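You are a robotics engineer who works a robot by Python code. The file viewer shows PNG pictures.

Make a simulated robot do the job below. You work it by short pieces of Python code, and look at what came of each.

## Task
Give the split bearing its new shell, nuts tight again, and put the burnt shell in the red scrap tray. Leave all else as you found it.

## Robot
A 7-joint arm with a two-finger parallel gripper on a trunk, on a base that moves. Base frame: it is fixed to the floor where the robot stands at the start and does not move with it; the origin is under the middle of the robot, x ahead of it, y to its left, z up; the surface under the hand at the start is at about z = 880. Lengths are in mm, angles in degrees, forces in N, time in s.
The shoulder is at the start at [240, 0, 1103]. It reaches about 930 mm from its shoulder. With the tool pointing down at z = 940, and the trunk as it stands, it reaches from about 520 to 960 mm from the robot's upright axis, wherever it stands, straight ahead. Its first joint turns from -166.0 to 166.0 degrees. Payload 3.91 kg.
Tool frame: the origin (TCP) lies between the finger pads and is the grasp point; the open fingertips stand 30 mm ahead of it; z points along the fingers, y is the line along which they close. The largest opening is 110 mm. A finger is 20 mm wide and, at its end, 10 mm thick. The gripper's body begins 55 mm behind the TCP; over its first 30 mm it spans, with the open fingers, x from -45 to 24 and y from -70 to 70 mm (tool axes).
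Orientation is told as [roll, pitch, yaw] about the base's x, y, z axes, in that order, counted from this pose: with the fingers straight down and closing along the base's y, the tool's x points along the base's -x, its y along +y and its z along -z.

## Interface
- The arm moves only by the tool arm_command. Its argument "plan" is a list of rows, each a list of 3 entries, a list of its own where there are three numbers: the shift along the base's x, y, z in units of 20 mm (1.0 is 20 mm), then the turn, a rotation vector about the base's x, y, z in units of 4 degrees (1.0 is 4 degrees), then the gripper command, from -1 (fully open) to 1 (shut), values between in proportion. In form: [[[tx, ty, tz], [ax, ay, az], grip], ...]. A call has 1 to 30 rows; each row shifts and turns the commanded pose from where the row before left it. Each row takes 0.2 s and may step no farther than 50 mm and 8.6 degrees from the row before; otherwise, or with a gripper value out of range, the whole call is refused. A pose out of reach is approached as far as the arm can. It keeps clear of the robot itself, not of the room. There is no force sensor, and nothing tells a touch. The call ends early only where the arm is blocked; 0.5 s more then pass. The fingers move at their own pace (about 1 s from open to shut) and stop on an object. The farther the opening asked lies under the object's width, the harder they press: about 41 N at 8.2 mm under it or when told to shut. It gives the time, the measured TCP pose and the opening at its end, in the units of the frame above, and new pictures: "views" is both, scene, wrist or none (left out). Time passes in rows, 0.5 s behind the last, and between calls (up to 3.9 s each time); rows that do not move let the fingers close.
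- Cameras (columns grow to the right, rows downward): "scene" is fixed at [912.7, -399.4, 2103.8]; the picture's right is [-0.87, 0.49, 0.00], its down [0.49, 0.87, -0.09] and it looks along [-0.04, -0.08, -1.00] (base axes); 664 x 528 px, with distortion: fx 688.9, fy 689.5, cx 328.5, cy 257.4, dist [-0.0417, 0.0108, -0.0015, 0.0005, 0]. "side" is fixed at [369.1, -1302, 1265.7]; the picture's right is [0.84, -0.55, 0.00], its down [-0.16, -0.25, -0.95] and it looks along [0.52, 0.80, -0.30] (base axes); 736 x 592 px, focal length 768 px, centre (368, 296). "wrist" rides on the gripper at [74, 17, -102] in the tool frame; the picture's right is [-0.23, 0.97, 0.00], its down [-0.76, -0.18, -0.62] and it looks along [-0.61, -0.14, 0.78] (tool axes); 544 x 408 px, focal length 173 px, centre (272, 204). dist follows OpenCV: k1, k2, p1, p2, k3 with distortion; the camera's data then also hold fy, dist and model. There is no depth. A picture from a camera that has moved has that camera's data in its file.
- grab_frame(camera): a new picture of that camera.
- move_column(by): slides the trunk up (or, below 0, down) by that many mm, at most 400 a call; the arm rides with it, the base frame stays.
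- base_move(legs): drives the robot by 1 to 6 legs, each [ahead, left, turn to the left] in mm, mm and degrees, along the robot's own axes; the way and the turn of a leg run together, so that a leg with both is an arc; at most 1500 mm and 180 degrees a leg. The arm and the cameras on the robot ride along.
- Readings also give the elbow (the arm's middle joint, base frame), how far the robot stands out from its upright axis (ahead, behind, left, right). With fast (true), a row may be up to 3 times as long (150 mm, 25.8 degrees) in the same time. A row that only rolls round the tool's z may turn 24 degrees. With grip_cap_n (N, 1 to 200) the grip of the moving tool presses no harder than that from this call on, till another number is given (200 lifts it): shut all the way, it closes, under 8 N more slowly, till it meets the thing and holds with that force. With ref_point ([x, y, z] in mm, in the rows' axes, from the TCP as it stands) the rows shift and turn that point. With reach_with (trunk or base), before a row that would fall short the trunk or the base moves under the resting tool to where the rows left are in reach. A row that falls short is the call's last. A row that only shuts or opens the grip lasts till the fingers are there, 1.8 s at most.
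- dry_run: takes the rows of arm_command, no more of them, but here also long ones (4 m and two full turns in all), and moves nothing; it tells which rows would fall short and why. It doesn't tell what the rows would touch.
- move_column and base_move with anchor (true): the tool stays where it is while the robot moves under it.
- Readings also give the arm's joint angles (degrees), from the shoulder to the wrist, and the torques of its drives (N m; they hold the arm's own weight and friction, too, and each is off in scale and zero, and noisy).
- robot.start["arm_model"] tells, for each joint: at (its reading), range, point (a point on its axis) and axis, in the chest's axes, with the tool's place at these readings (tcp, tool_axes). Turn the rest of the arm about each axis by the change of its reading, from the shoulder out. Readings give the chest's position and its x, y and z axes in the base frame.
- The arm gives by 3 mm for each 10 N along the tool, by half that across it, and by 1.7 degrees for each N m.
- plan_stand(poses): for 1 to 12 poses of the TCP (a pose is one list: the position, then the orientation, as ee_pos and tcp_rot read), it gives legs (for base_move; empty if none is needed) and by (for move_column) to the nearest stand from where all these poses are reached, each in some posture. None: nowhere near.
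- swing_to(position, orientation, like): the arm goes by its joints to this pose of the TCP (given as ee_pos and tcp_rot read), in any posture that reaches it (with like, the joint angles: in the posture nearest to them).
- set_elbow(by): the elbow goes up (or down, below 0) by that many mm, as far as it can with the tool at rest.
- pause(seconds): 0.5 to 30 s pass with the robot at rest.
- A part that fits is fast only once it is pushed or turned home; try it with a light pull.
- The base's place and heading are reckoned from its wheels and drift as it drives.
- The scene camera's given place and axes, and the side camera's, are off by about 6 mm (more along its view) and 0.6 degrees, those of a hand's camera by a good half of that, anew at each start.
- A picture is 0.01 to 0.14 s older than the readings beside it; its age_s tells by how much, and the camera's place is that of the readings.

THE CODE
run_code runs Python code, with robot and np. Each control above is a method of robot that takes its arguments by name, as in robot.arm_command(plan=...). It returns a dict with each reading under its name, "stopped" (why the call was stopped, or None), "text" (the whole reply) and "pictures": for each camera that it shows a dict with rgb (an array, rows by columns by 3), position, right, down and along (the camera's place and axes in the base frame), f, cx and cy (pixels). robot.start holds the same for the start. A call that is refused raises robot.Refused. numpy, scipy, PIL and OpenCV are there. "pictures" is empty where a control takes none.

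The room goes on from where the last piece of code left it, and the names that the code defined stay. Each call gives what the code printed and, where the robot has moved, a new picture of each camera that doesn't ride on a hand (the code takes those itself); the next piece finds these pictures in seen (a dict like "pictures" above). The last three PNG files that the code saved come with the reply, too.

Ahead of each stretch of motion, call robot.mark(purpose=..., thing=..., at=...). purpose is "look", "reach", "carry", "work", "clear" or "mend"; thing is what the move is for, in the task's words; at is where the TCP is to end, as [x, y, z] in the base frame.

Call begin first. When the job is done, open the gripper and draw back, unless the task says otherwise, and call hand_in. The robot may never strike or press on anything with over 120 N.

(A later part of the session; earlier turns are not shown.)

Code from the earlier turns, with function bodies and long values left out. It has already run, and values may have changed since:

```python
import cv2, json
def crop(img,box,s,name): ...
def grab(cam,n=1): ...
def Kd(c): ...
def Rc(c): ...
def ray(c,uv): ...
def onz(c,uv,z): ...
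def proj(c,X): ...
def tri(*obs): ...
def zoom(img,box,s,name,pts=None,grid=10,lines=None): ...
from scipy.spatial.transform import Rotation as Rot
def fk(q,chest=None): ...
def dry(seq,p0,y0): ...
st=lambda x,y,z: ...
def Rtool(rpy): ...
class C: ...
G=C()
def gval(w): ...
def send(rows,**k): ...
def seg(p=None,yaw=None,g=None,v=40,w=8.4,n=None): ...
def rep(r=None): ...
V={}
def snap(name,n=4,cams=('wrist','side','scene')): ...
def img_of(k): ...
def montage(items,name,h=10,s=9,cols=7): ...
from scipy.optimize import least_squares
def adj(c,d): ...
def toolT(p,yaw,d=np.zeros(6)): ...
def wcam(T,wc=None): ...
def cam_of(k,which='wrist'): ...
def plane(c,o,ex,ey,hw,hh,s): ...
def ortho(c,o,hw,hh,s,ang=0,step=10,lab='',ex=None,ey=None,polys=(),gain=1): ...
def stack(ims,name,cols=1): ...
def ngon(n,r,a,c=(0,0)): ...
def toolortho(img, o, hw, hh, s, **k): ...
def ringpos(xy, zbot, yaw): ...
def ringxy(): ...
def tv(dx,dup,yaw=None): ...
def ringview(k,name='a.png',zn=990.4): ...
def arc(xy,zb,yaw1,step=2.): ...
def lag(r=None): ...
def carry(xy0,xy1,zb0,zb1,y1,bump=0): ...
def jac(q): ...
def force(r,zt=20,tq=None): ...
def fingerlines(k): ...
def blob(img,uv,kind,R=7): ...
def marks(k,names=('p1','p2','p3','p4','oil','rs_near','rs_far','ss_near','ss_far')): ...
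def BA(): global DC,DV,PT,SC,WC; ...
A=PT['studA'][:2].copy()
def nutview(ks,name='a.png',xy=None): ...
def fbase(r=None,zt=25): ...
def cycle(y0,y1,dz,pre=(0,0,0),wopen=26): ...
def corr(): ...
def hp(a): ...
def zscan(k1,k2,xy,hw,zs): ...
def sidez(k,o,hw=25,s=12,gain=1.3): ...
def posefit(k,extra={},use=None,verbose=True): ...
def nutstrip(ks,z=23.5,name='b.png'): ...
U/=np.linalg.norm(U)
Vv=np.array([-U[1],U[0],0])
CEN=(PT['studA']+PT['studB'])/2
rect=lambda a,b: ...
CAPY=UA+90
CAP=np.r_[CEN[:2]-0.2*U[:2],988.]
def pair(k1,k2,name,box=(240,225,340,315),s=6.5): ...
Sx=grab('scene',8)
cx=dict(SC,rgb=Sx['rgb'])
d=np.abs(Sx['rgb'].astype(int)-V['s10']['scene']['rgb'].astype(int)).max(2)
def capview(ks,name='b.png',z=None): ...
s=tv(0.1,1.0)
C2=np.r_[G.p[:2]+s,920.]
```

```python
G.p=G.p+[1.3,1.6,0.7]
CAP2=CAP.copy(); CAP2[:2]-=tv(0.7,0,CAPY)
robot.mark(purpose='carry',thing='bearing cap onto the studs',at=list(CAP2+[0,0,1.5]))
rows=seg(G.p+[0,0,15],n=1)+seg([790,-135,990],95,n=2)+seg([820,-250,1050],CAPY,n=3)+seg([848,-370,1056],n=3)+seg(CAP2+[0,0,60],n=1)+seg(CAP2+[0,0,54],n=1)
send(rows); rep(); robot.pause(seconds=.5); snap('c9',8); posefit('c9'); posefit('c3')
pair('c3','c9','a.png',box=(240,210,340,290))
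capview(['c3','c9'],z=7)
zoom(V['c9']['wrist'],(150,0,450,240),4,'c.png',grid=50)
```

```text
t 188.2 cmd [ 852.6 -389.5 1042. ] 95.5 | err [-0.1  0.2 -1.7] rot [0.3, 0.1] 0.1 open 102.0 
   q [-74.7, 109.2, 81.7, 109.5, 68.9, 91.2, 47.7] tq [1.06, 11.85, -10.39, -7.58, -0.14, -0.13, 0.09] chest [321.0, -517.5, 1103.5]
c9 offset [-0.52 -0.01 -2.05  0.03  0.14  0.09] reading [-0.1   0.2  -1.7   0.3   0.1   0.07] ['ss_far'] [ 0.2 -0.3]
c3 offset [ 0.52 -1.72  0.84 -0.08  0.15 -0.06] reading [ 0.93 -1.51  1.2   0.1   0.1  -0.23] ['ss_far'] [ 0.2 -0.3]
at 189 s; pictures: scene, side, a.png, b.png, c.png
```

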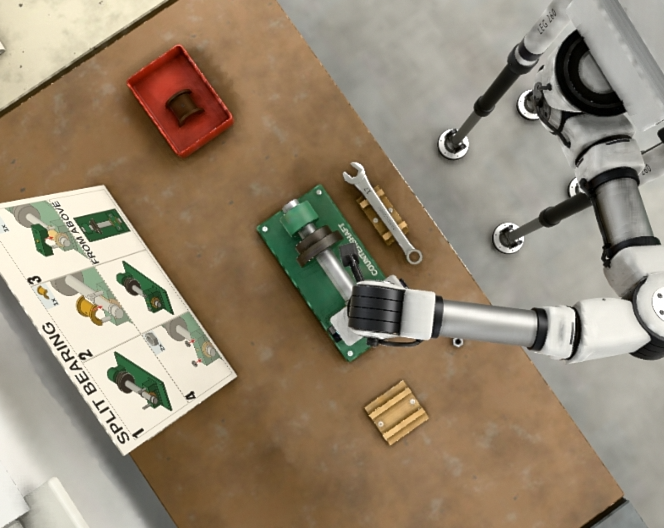

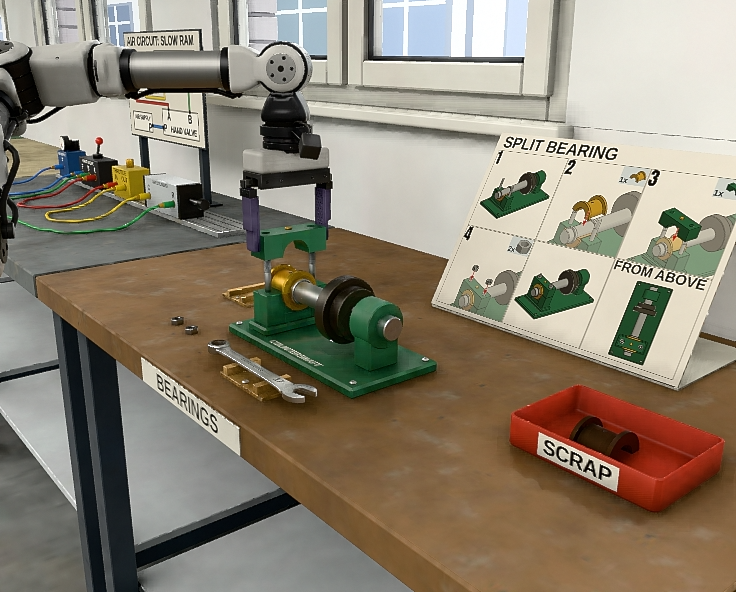

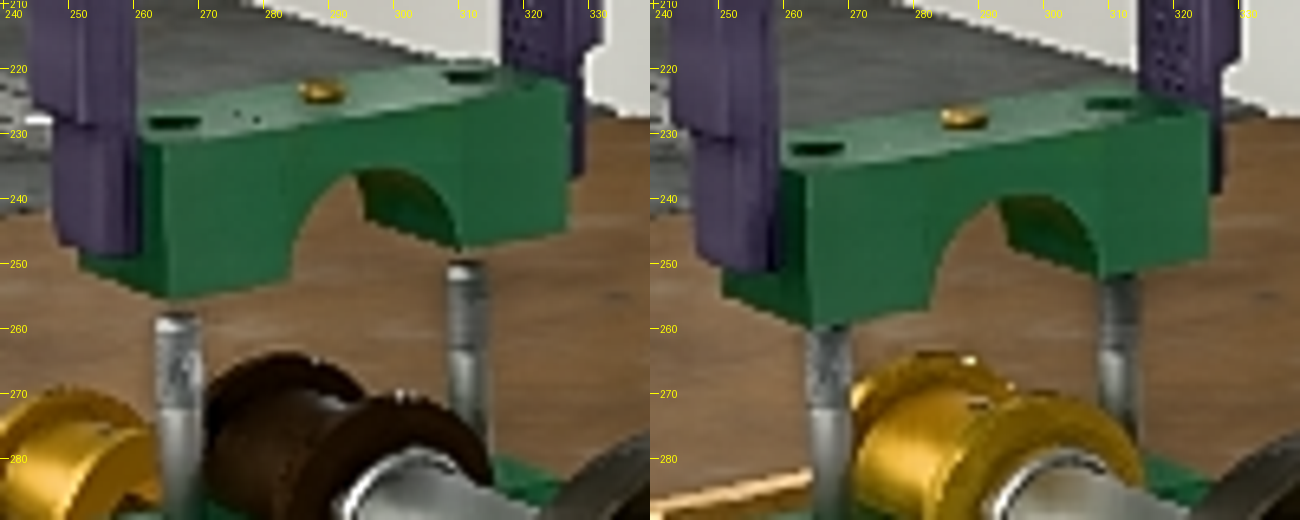

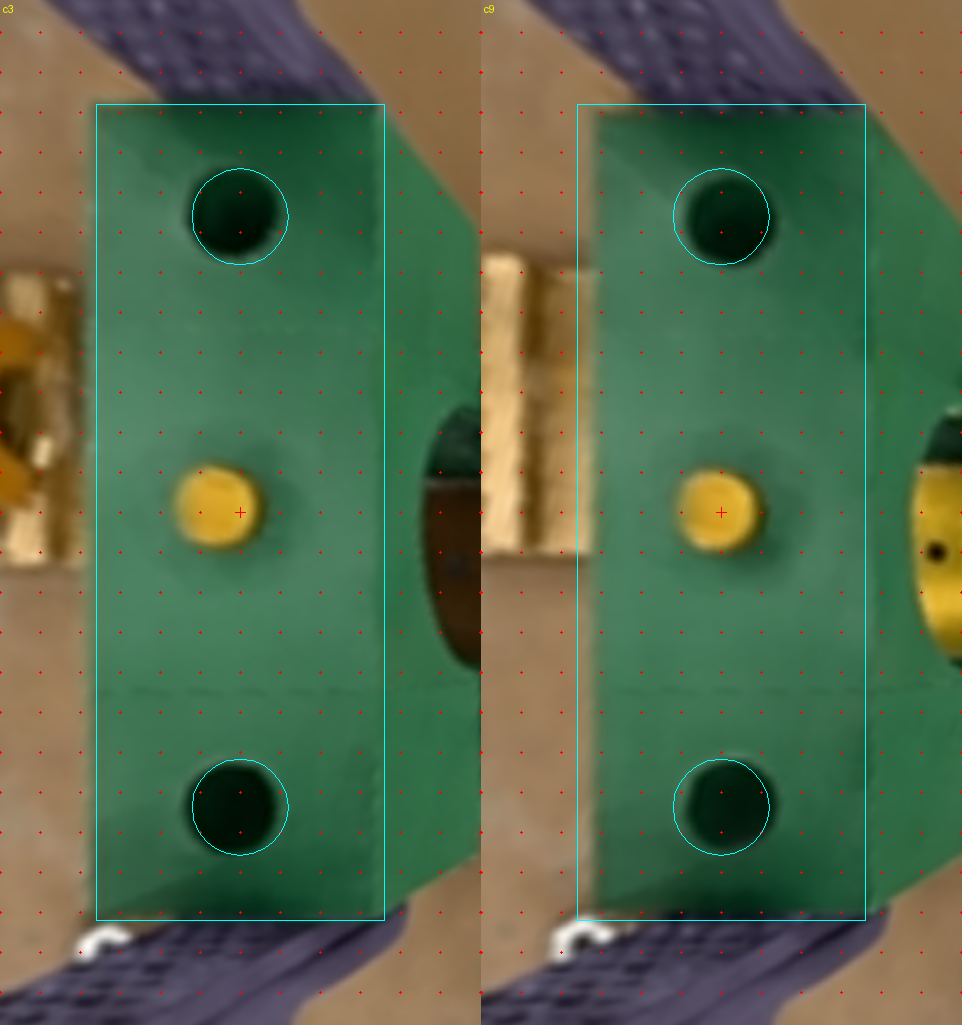

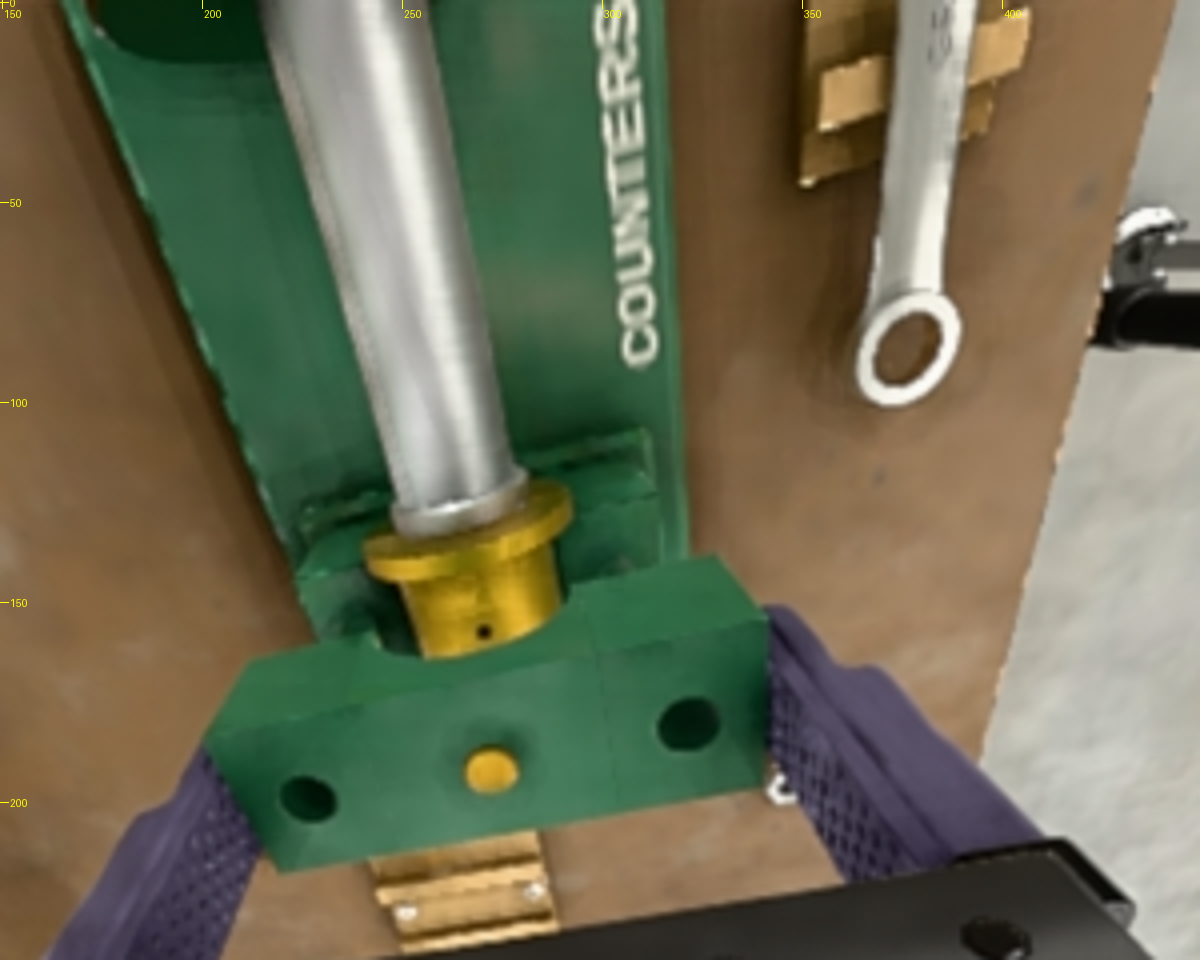

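```python
def cent(img,uv,fn,R=7,frac=.5):
    x0,y0=int(round(uv[0]))-R,int(round(uv[1]))-R; s=8
    t=cv2.resize(img[y0:y0+2*R+1,x0:x0+2*R+1].astype(np.float32),None,fx=s,fy=s,interpolation=cv2.INTER_CUBIC); f=fn(t); n=f.shape[0]
    bg=np.median(np.r_[f[0],f[-1],f[:,0],f[:,-1]]); hi=np.percentile(f[n//3:2*n//3,n//3:2*n//3],90)
    m=(f>bg+frac*(hi-bg)).astype(np.uint8); nl,lab,st,c=cv2.connectedComponentsWithStats(m)
    i=1+np.argmin(np.linalg.norm(c[1:]-n/2,axis=1)+1e3*(st[1:,4]<s*s*2)); return (c[i]+.5)/s-.5+[x0,y0]
dark=lambda t:-t[...,1]; gold=lambda t:t[...,0]-t[...,2]
# seated reference in the side view
print('seated oil side',cent(V['n2']['side']['rgb'],(289.6,262.2),gold),proj(DC,PT['oil']))
def capfit(k,side0,shellhole=None):
    v=V[k];w=v['wrist']['rgb'];sd=v['side']['rgb']
    ow={'oil':cent(w,(272.3,192),gold,10),'hA':cent(w,(321.5,180.3),dark,11),'hB':cent(w,(226.5,199.3),dark,11)}
    os_={'oil':cent(sd,side0,gold),'hA':cent(sd,np.array(side0)+[-22.5,4.7],dark,6),'hB':cent(sd,np.array(side0)+[22.3,-2.2],dark,6)}
    sh=cent(w,shellhole,dark,4) if shellhole else None
    rr=v['r']; e=np.r_[np.array(rr['ee_pos'])-v['p'],rr['tcp_rot'][:2],(rr['tcp_rot'][2]-v['yaw']+180)%360-180]
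    mk=marks(k)
    loc={'oil':[0,0,-2.6],'hA':[0,36.88,0],'hB':[0,-36.88,0]}
    def res(x,out=False):
        T=toolT(v['p'],v['yaw'],x[:6]); c=wcam(T); r=[]; Rz=Rot.from_euler('z',x[9],degrees=True).as_matrix(); W_={}
        for n in loc:
            Xt=x[6:9]+Rz@loc[n]; X=T[0]+T[1]@Xt; W_[n]=X
            r+=list((proj(c,X)-ow[n])/.2)+list((proj(DC,X)-os_[n])/[.2,.4])
        if sh is not None: r+=list((proj(c,[CEN[0],CEN[1],970.3])-sh)/.15)
        for n,uv in mk.items(): r+=list((proj(c,PT[n])-uv)/.4)
        r+=list((x[:6]-e*[1,1,1,.5,.5,.5])/[.8,.8,.8,.12,.12,.12])
        return W_ if out else np.array(r)
    s=least_squares(res,np.r_[np.zeros(6),0,.55,7,0]); W_=res(s.x,True)
    print(k,'tool',s.x[:6],'cap in tool',s.x[6:],'cost',round(s.cost,1)); print('  hole A - stud',W_['hA']-PT['studA'],' hole B - stud',W_['hB']-PT['studB'])
    return W_
Wc=capfit('c9',(287.7,227.6),(270.5,157.5)); W3=capfit('c3',(288.7,223.5))
```

```text
seated oil side [289.27 258.22] [289.56 261.77]
c9 tool [-0.83 -0.64 -2.17  0.1   0.08  0.04] cap in tool [0.92 0.67 7.92 0.1 ] cost 11.6
  hole A - stud [-1.69 -0.9  35.89]  hole B - stud [-1.68 -0.97 35.87]
c3 tool [ 0.45 -1.83 -0.13  0.03  0.08 -0.07] cap in tool [-0.13  0.57  6.06  0.1 ] cost 3.4
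  hole A - stud [-0.35 -1.66 41.8 ]  hole B - stud [-0.32 -1.89 41.78]
at 189 s; pictures: none, as the robot has not moved
```

```python
def edgeprof(k,zc,u0,vv=-18,h=6):
    c=cam_of(k,'side'); im=plane(c,np.r_[CEN[:2],zc]+vv*Vv+u0*U,U,[0,0,1],5,h,10).astype(float)
    p=im.mean(0); g=np.linalg.norm(np.gradient(cv2.GaussianBlur(p[None].astype(np.float32),(0,0),3)[0],axis=0),axis=1); i=g[10:-10].argmax()+10
    w=g[i-8:i+9]; return round(u0+((np.arange(i-8,i+9)*w).sum()/w.sum()-50)/10,2)
for k,zc in(('n2',966),('c0',966),('c2',966),('c3',1014),('c9',1008)):
    print(k,'left',edgeprof(k,zc,-50.3),'right',edgeprof(k,zc+(9 if zc<1000 else 0),50.3,h=3))
print('lower block',edgeprof('c9',935,-50.3))
stack([ortho(cam_of(k,'side'),np.r_[CEN[:2],zc]-18*Vv,65,22,9,ex=U,ey=[0,0,1],lab=k,polys=[rect(50.5,16.5),rect(21,16.5)]) for k,zc in(('n2',965.8),('c3',1021.3),('c9',1015.4))],'a.png')
```

```text
n2 left -51.41 right 50.1
c0 left -51.39 right 50.09
c2 left -52.43 right 53.59
c3 left -49.79 right 51.51
c9 left -52.01 right 48.7
lower block -51.0
at 189 s; pictures: a.png
```

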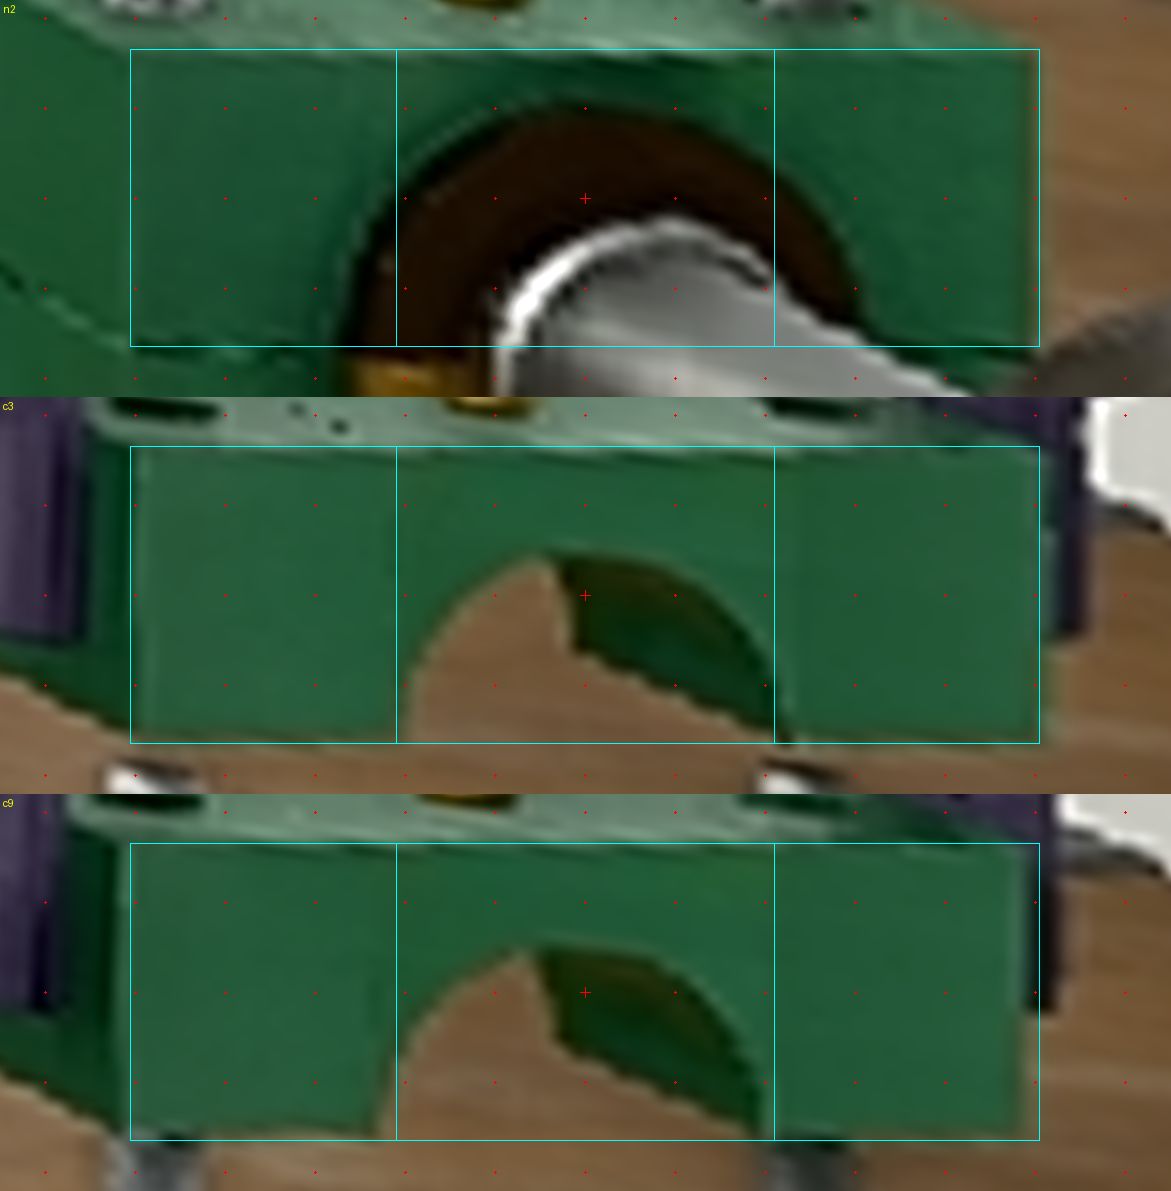

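```python
G.p=G.p+[-1.5,-0.8,-2.1]
send(seg([CAP2[0],CAP2[1],1039.3],n=1)+seg([CAP2[0],CAP2[1],1032],n=3)); rep(); print(fbase()); snap('c10',6)
pair('c9','c10','a.png',box=(240,210,340,290))
Wc=capfit('c10',(288.7,233.2))
```

```text
t 189.8 cmd [ 852.6 -389.5 1032. ] 95.5 | err [1.2 0.3 1.2] rot [0.3, 0.1] 0.1 open 102.0 
   q [-74.6, 108.7, 82.4, 109.5, 69.6, 90.8, 47.9] tq [0.09, 12.19, -9.76, -8.33, 0.01, 0.1, -0.03] chest [321.1, -517.6, 1103.5]
(array([-0.49,  0.8 ]), np.float64(-0.01000040817694172))
c10 tool [0.37 0.41 1.18 0.1  0.07 0.  ] cap in tool [0.95 0.72 7.88 0.06] cost 2.9
  hole A - stud [-0.54  0.13 29.28]  hole B - stud [-0.52  0.05 29.28]
at 190 s; pictures: scene, side, t.png, a.png
```

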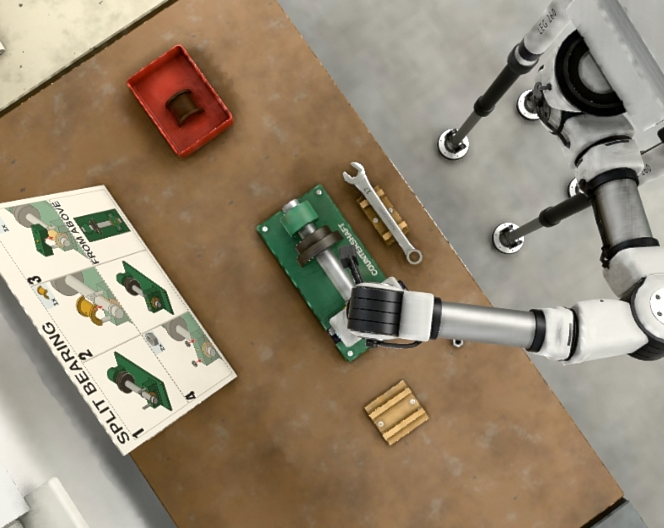

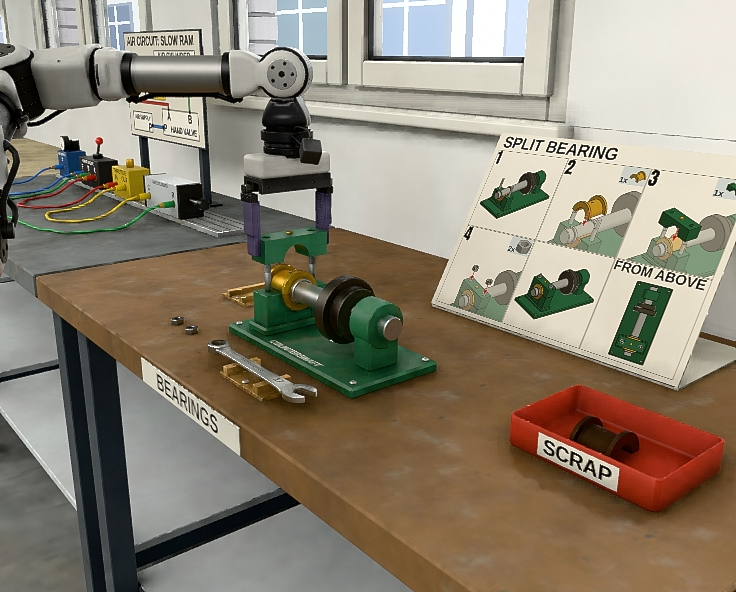

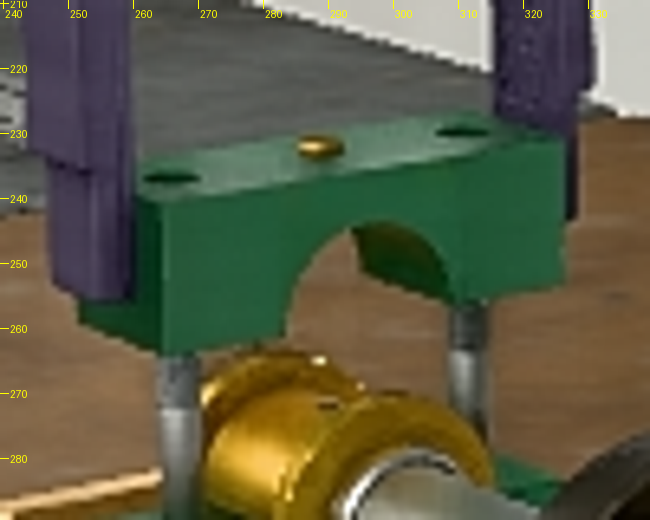

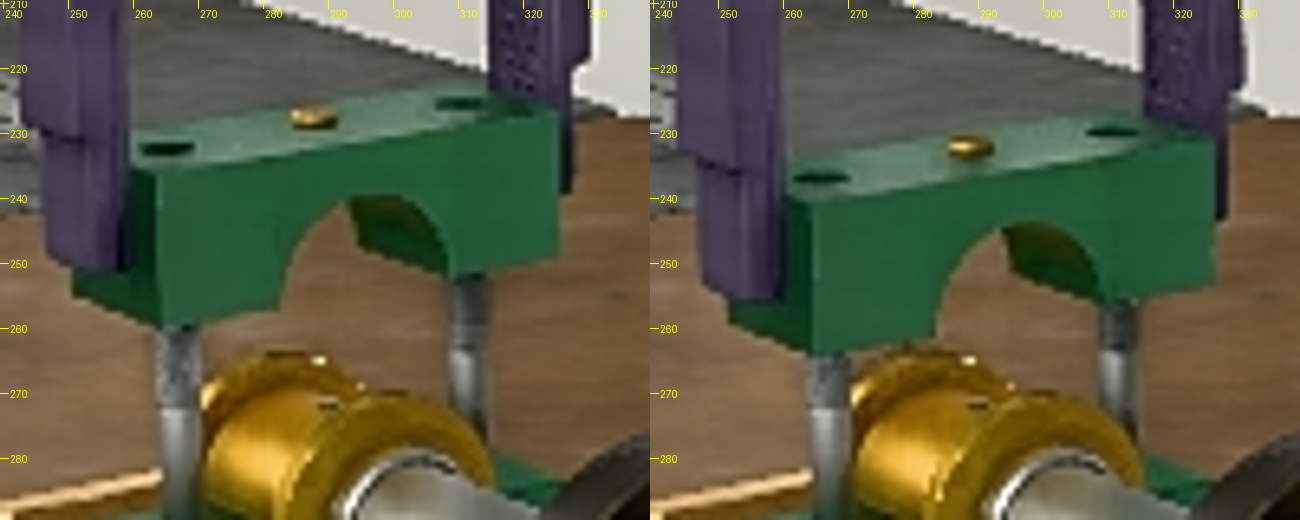

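```python
send(seg([CAP2[0]+0.2,CAP2[1]-0.1,1010],n=4)+seg([CAP2[0]+0.2,CAP2[1]-0.1,1000],n=4)); rep(); print(fbase()); snap('c11',6)
pair('c2','c11','a.png',box=(240,230,340,320))
```

```text
t 191.7 cmd [ 852.8 -389.6 1000. ] 95.5 | err [1.4 1.  3. ] rot [0.3, 0.1] 0.1 open 102.0 
   q [-74.4, 106.6, 85.4, 111.1, 72.6, 88.3, 47.1] tq [0.15, 12.44, -10.0, -6.12, -0.03, -0.18, -0.06] chest [321.0, -517.5, 1103.5]
(array([ 0.38, -0.07]), np.float64(0.0199915816652458))
at 192 s; pictures: scene, side, t.png, a.png
```

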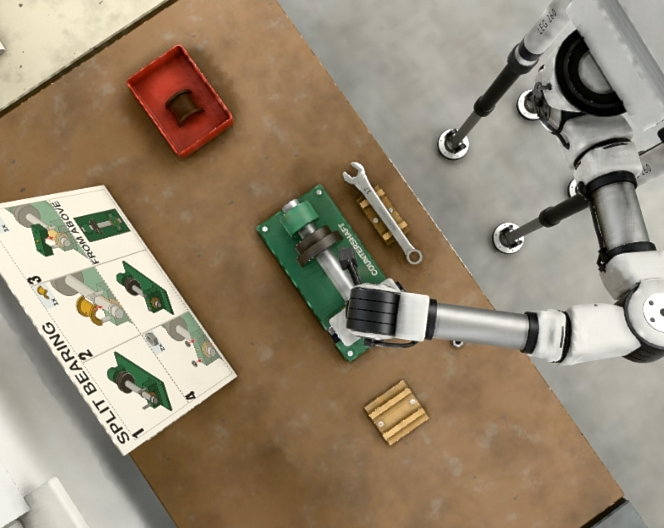

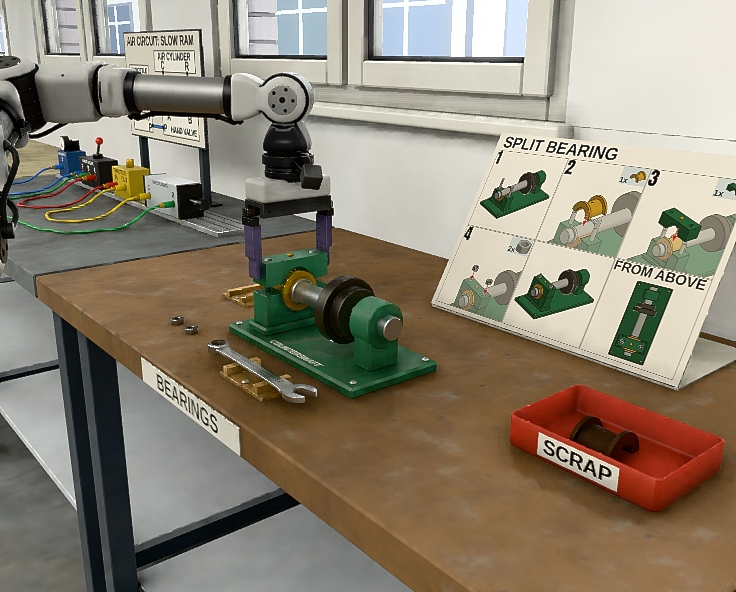

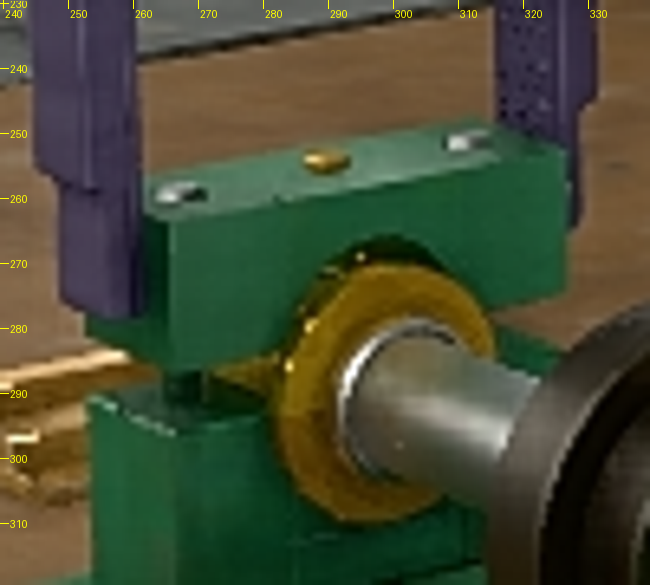

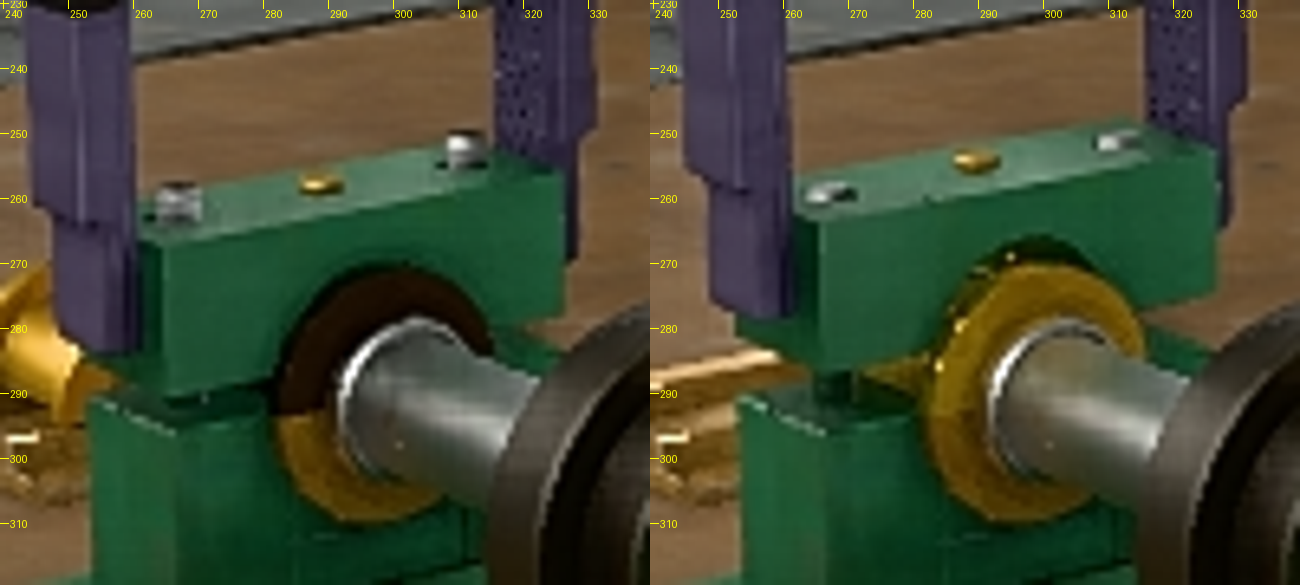

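```python
send(seg([G.p[0]-0.2,G.p[1],986.3],n=6)); rep(); print(fbase()); snap('c12',6)
pair('c1','c12','a.png',box=(240,230,340,320))
```

```text
t 193.2 cmd [ 852.6 -389.6  986.3] 95.5 | err [1.8 1.5 5.2] rot [0.0, 0.2] 0.1 open 102.0 
   q [-74.4, 105.8, 86.6, 111.7, 73.9, 87.2, 46.8] tq [0.06, 10.97, -8.68, -6.01, 0.12, -0.24, -0.01] chest [320.6, -517.6, 1103.6]
(array([0.98, 0.28]), np.float64(-0.030029764789169834))
at 193 s; pictures: scene, side, t.png, a.png
```

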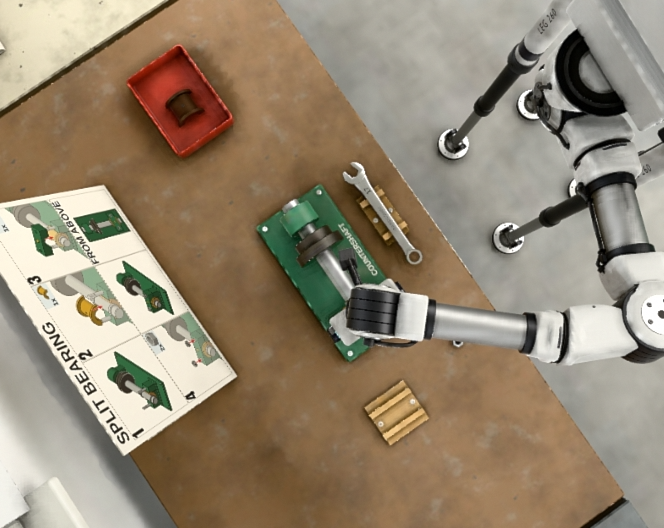

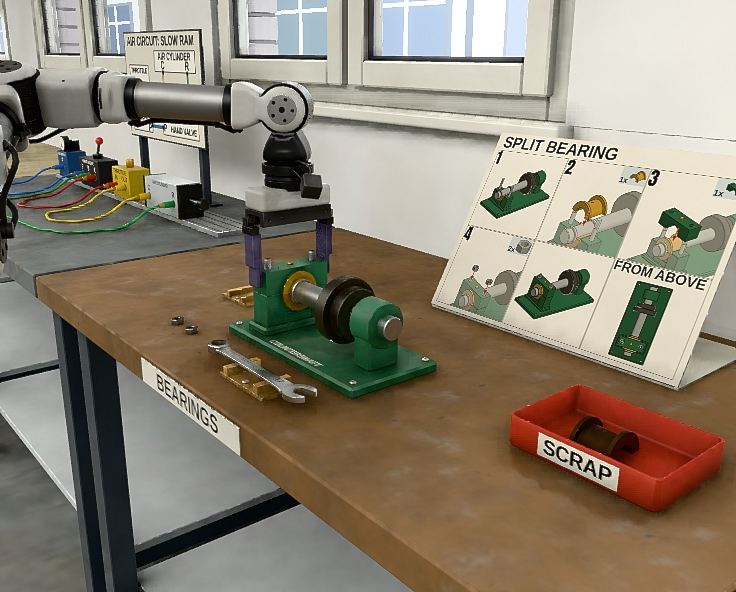

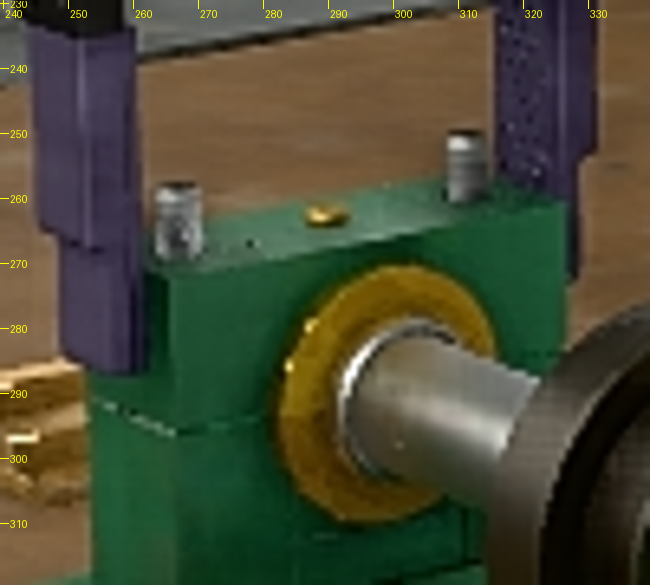

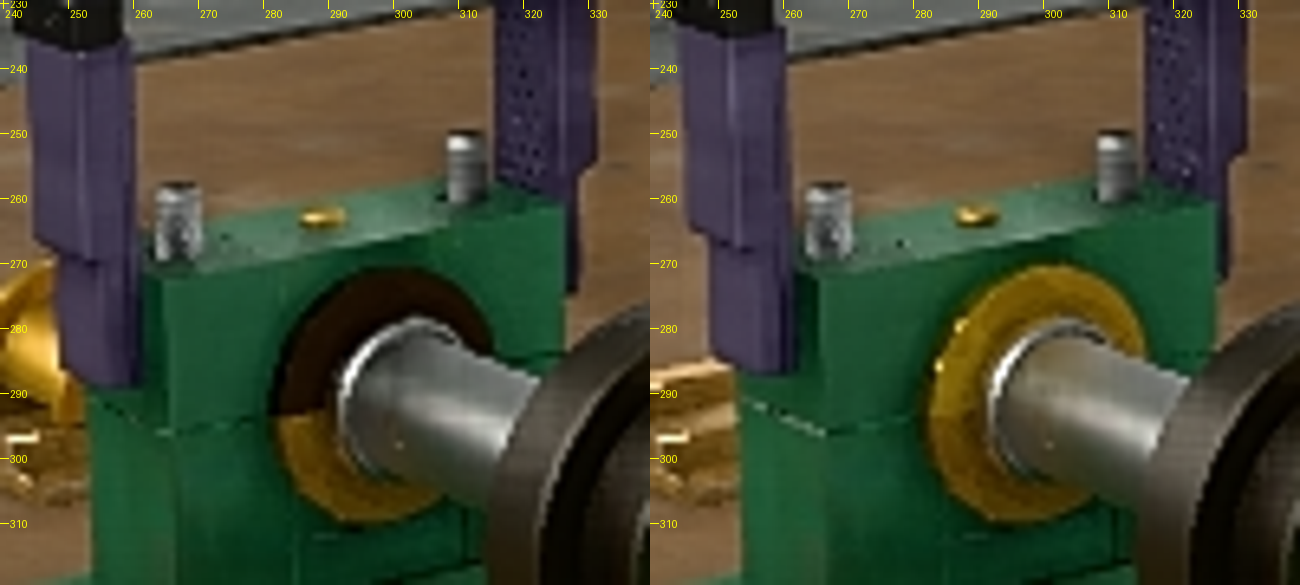

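```python
sc7=V['c7']['scene']['rgb']
for uv in((442.7,318.3),(457.7,342)): print(onz(SC,cent(sc7,uv,lambda t:-t.sum(2),3),889))
robot.mark(purpose='clear',thing='bearing cap',at=[852,-390,1035])
send(seg(g=110)); rep(); snap('c13',4)
```

```text
[ 733.47 -310.83  889.  ]
[ 730.27 -262.06  889.  ]
t 194.0 cmd [ 852.6 -389.6  986.3] 95.5 | err [ 1.2 -0.2  2.7] rot [0.0, 0.2] 0.1 open 110.0 
   q [-74.4, 105.7, 86.7, 111.7, 74.0, 87.1, 46.8] tq [0.41, 10.81, -8.38, -5.4, -0.23, -0.11, -0.03] chest [320.6, -517.6, 1103.6]
at 194 s; pictures: scene, side
```

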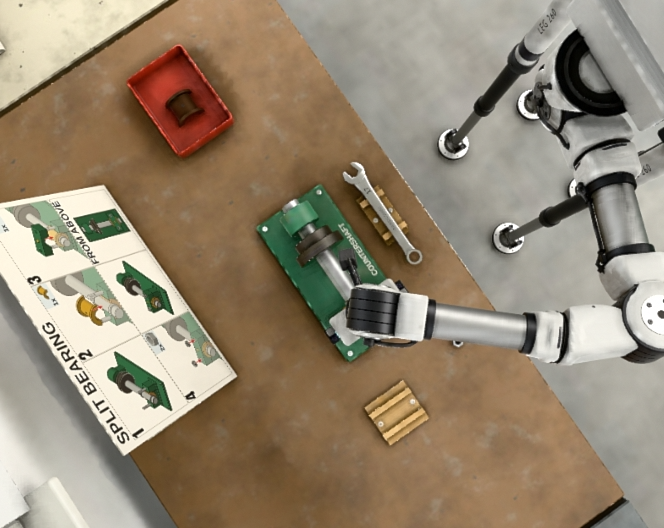

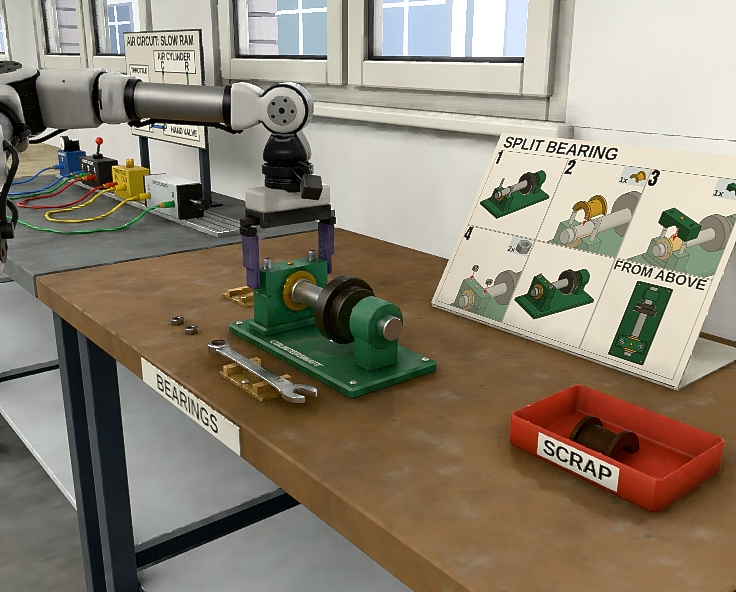

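```python
G.p=G.p+[1.0,0.3,2.7]
NA=np.array([734.0,-310.6]); NB=np.array([730.8,-262.])
robot.mark(purpose='reach',thing='near nut on the table',at=[NA[0],NA[1],912.3])
rows=seg(G.p+[0,0,14],n=1)+seg(G.p+[0,0,34],n=1)+seg([825,-368,1050],115,28,w=24,n=1)+seg([752,-322,1025],175,w=24,n=3)+seg([NA[0],NA[1],975],184.5,n=2)+seg([NA[0],NA[1],930],n=2)
send(rows,fast=True); rep(); snap('n3',6); posefit('n3')
def nutfit(k,ztop,name='a.png',o=None):
    v=V[k]; stack([sidez(k,np.r_[v['p'][:2],ztop+5],25,12),toolortho(v['wrist']['rgb'],[0,0.55,v['p'][2]-ztop],25,25,12,step=5,gain=1.1,polys=[ngon(6,9.6,0),ngon(24,4.6,0)])],name,2)
nutfit('n3',889.1); zoom(V['n3']['side'],(150,280,230,345),12,'b.png',lines=fingerlines('n3'))
```

```text
t 196.4 cmd [ 734.  -310.6  930. ] 184.5 | err [ 1.8  1.  -1.8] rot [0.3, 0.1] 0.0 open 27.3 
   q [-98.2, 105.2, 91.9, 127.9, 78.8, 79.1, -33.1] tq [0.22, 10.32, -8.32, -4.83, -0.06, -0.15, -0.03] chest [320.1, -519.4, 1102.0]
n3 offset [ 0.55 -0.05 -1.62  0.12  0.06 -0.06] reading [ 1.8  1.  -1.8  0.3  0.1  0. ] ['p1'] [0.1 0.1]
at 196 s; pictures: scene, side, a.png, b.png
```

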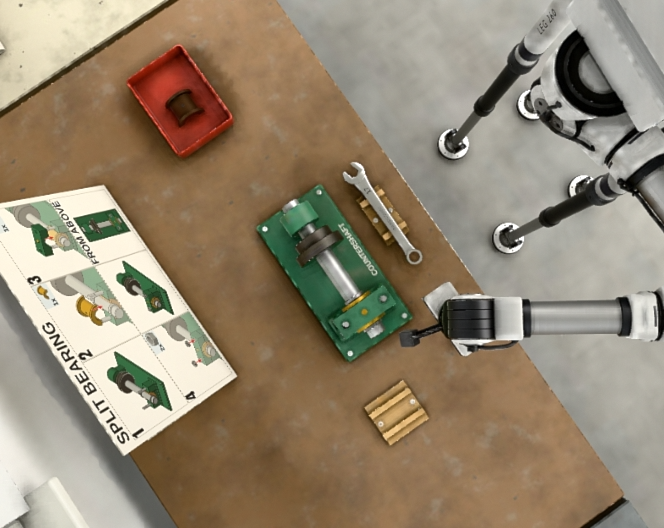

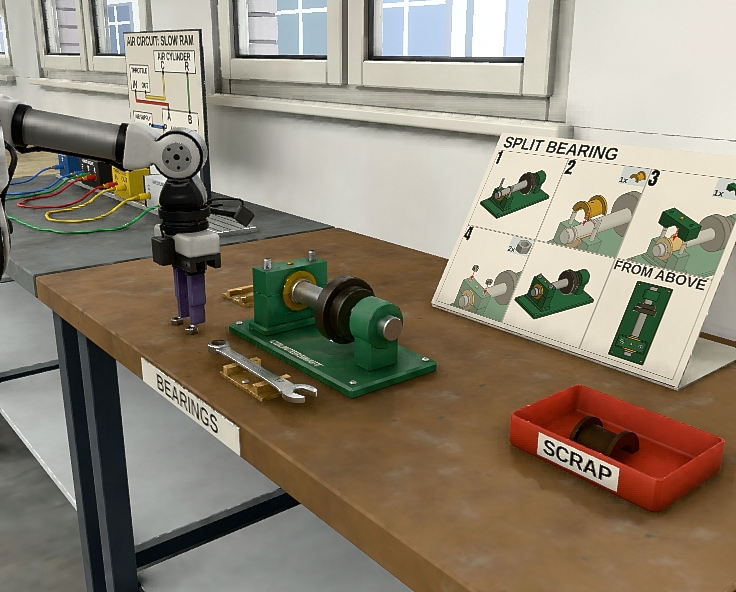

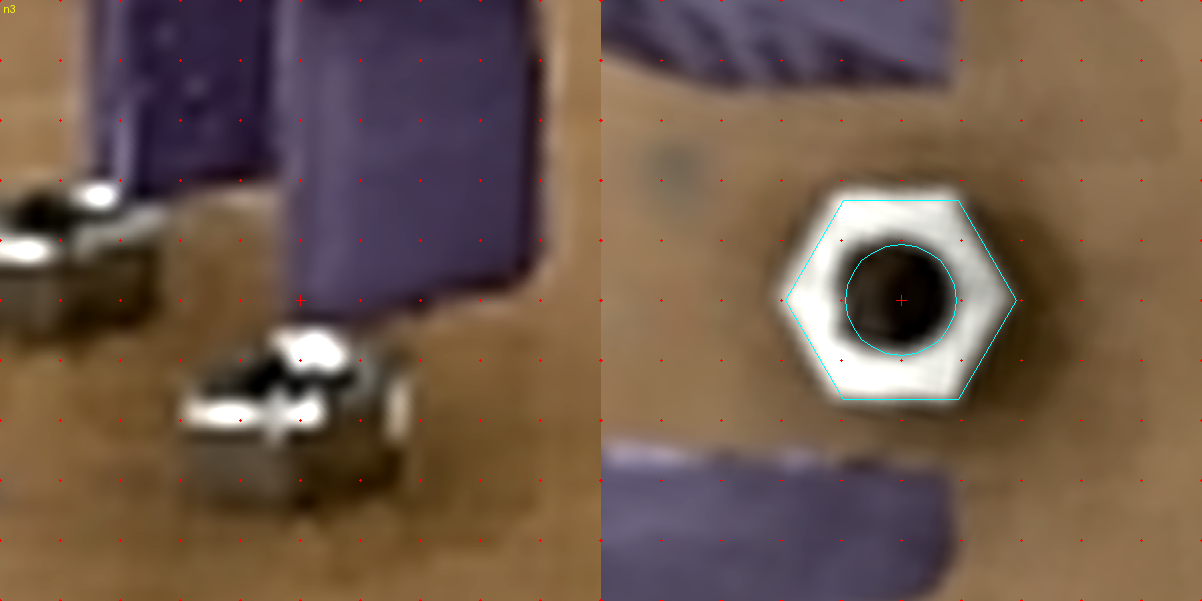

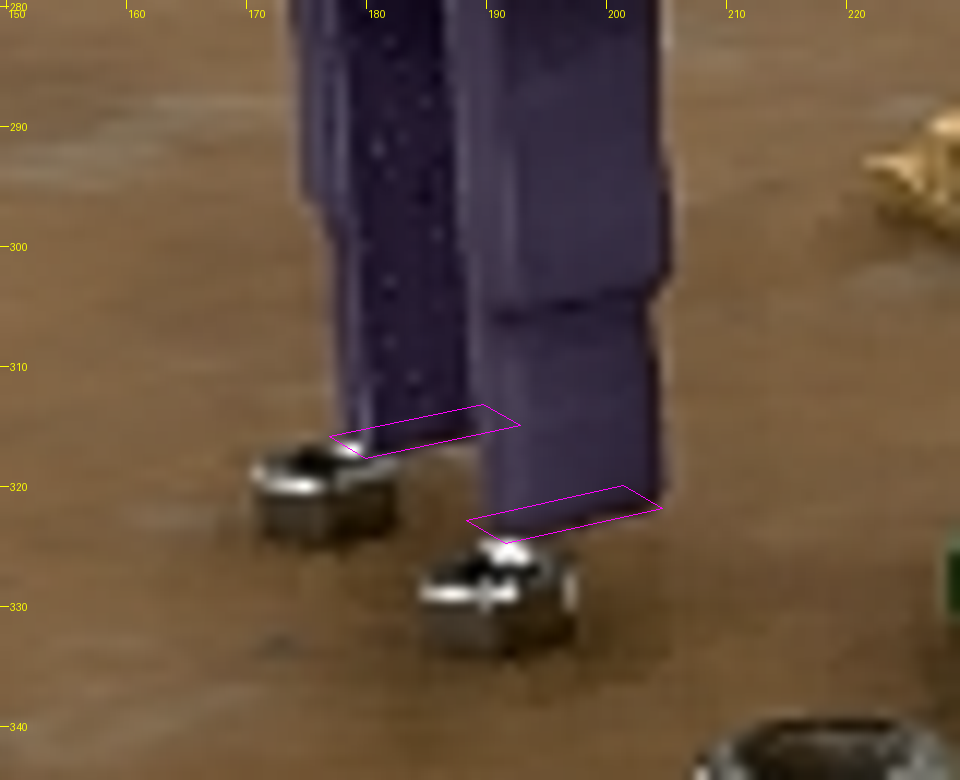

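```python
G.p=G.p+[0,0,-1.1]; s=tv(0,0.35); q=np.r_[G.p[:2]+s,912.4]
send(seg(q+[0,0,6],n=1)+seg(q,n=2)+seg(g=0)); rep(); snap('n4',6)
nutfit('n4',889.1)
```

```text
t 198.1 cmd [ 733.97 -310.25  912.4 ] 184.5 | err [1.53 0.95 0.7 ] rot [0.2, 0.1] -0.1 open 15.9 
   q [-97.8, 104.1, 94.2, 128.1, 81.2, 77.9, -33.5] tq [0.58, 10.66, -7.78, -4.36, -0.07, -0.16, 0.03] chest [320.1, -519.4, 1102.0]
at 198 s; pictures: scene, side, a.png
```

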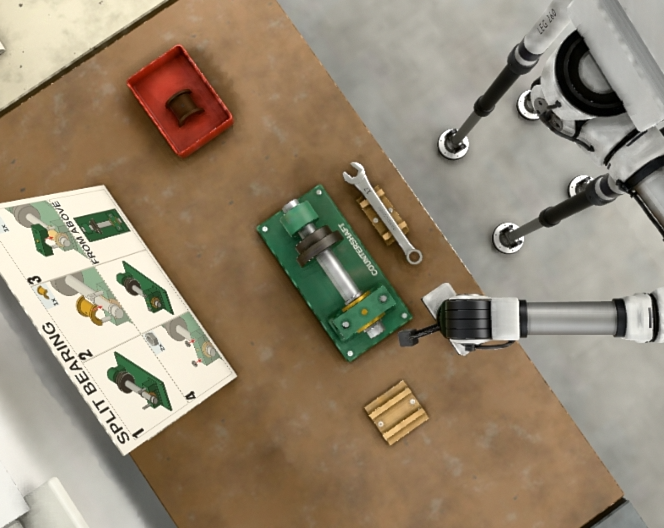

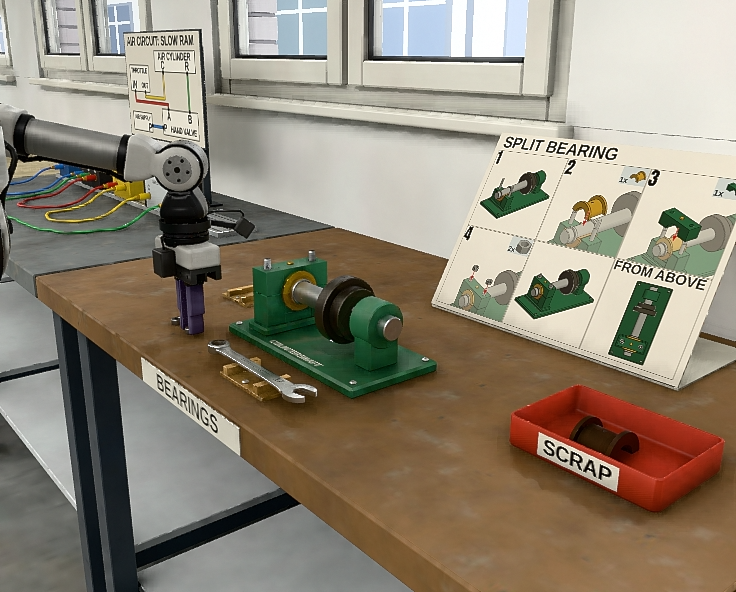

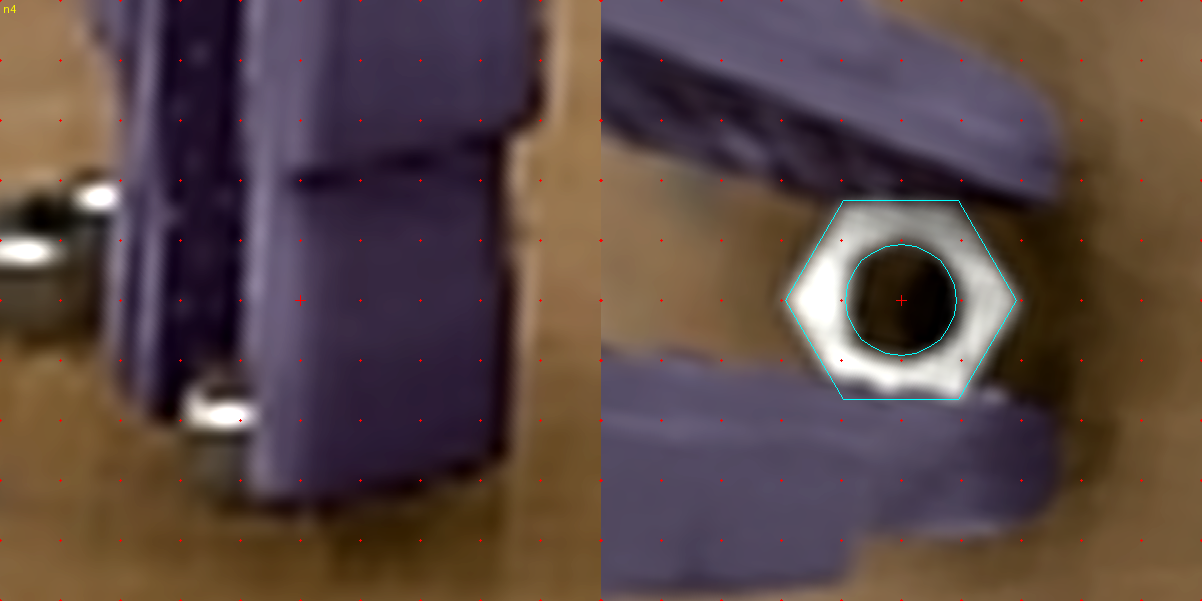

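```python
G.p=G.p+[0.9,0.4,0.3]
robot.mark(purpose='carry',thing='near nut onto its stud',at=[A[0],A[1],1020])
rows=seg(G.p+[0,0,20],n=1)+seg([742,-318,1010],205,w=24,n=2)+seg([790,-368,1048],275,w=24,n=3)+seg([A[0],A[1],1042],304.5,n=2)+seg([A[0],A[1],1032],n=2)
send(rows,fast=True); rep(); snap('n5',8); posefit('n5'); posefit('a9'); posefit('a5');
nutview(['a5','a9','n5'],xy=A)
stack([toolortho(V[k]['wrist']['rgb'],[0,0.55,V[k]['p'][2]-982.3],40,35,6,step=5,gain=1.2,lab=k,polys=[ngon(24,5.7,0)]) for k in('a9','n5')],'b.png',2)
```

```text
t 200.5 cmd [ 816.16 -393.73 1032.  ] 304.5 | err [ 0.74 -0.97 -0.6 ] rot [0.0, -0.2] -0.2 open 15.9 
   q [-79.9, 109.7, 80.5, 117.1, 68.2, 88.9, -163.2] tq [0.87, 10.13, -8.09, -6.91, -0.09, -0.14, 0.05] chest [321.1, -518.2, 1104.0]
n5 offset [-0.54 -1.17 -0.13  0.01 -0.1  -0.02] reading [ 0.74 -0.97 -0.6   0.   -0.2  -0.2 ] ['p1', 'p2', 'oil', 'rs_far'] [ 0.   0.1  0.4 -0.3 -0.8  0.1 -0.1  0.2]
a9 offset [-1.72  0.06  1.45 -0.24 -0.15 -0.09] reading [-0.71  0.27  1.35 -0.1  -0.4  -0.2 ] ['p1', 'p2', 'oil', 'rs_far'] [ 0.   0.3  0.2 -0.1 -0.1 -0.3 -0.5  0.2]
a5 offset [-1.06 -0.03  1.11  0.01 -0.05 -0.16] reading [-1.06  0.4   1.3   0.2   0.   -0.3 ] ['p1', 'p2', 'oil', 'rs_far'] [ 0.   0.4  0.1  0.  -0.1 -0.2 -0.1 -0. ]
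at 201 s; pictures: scene, side, a.png, b.png
```

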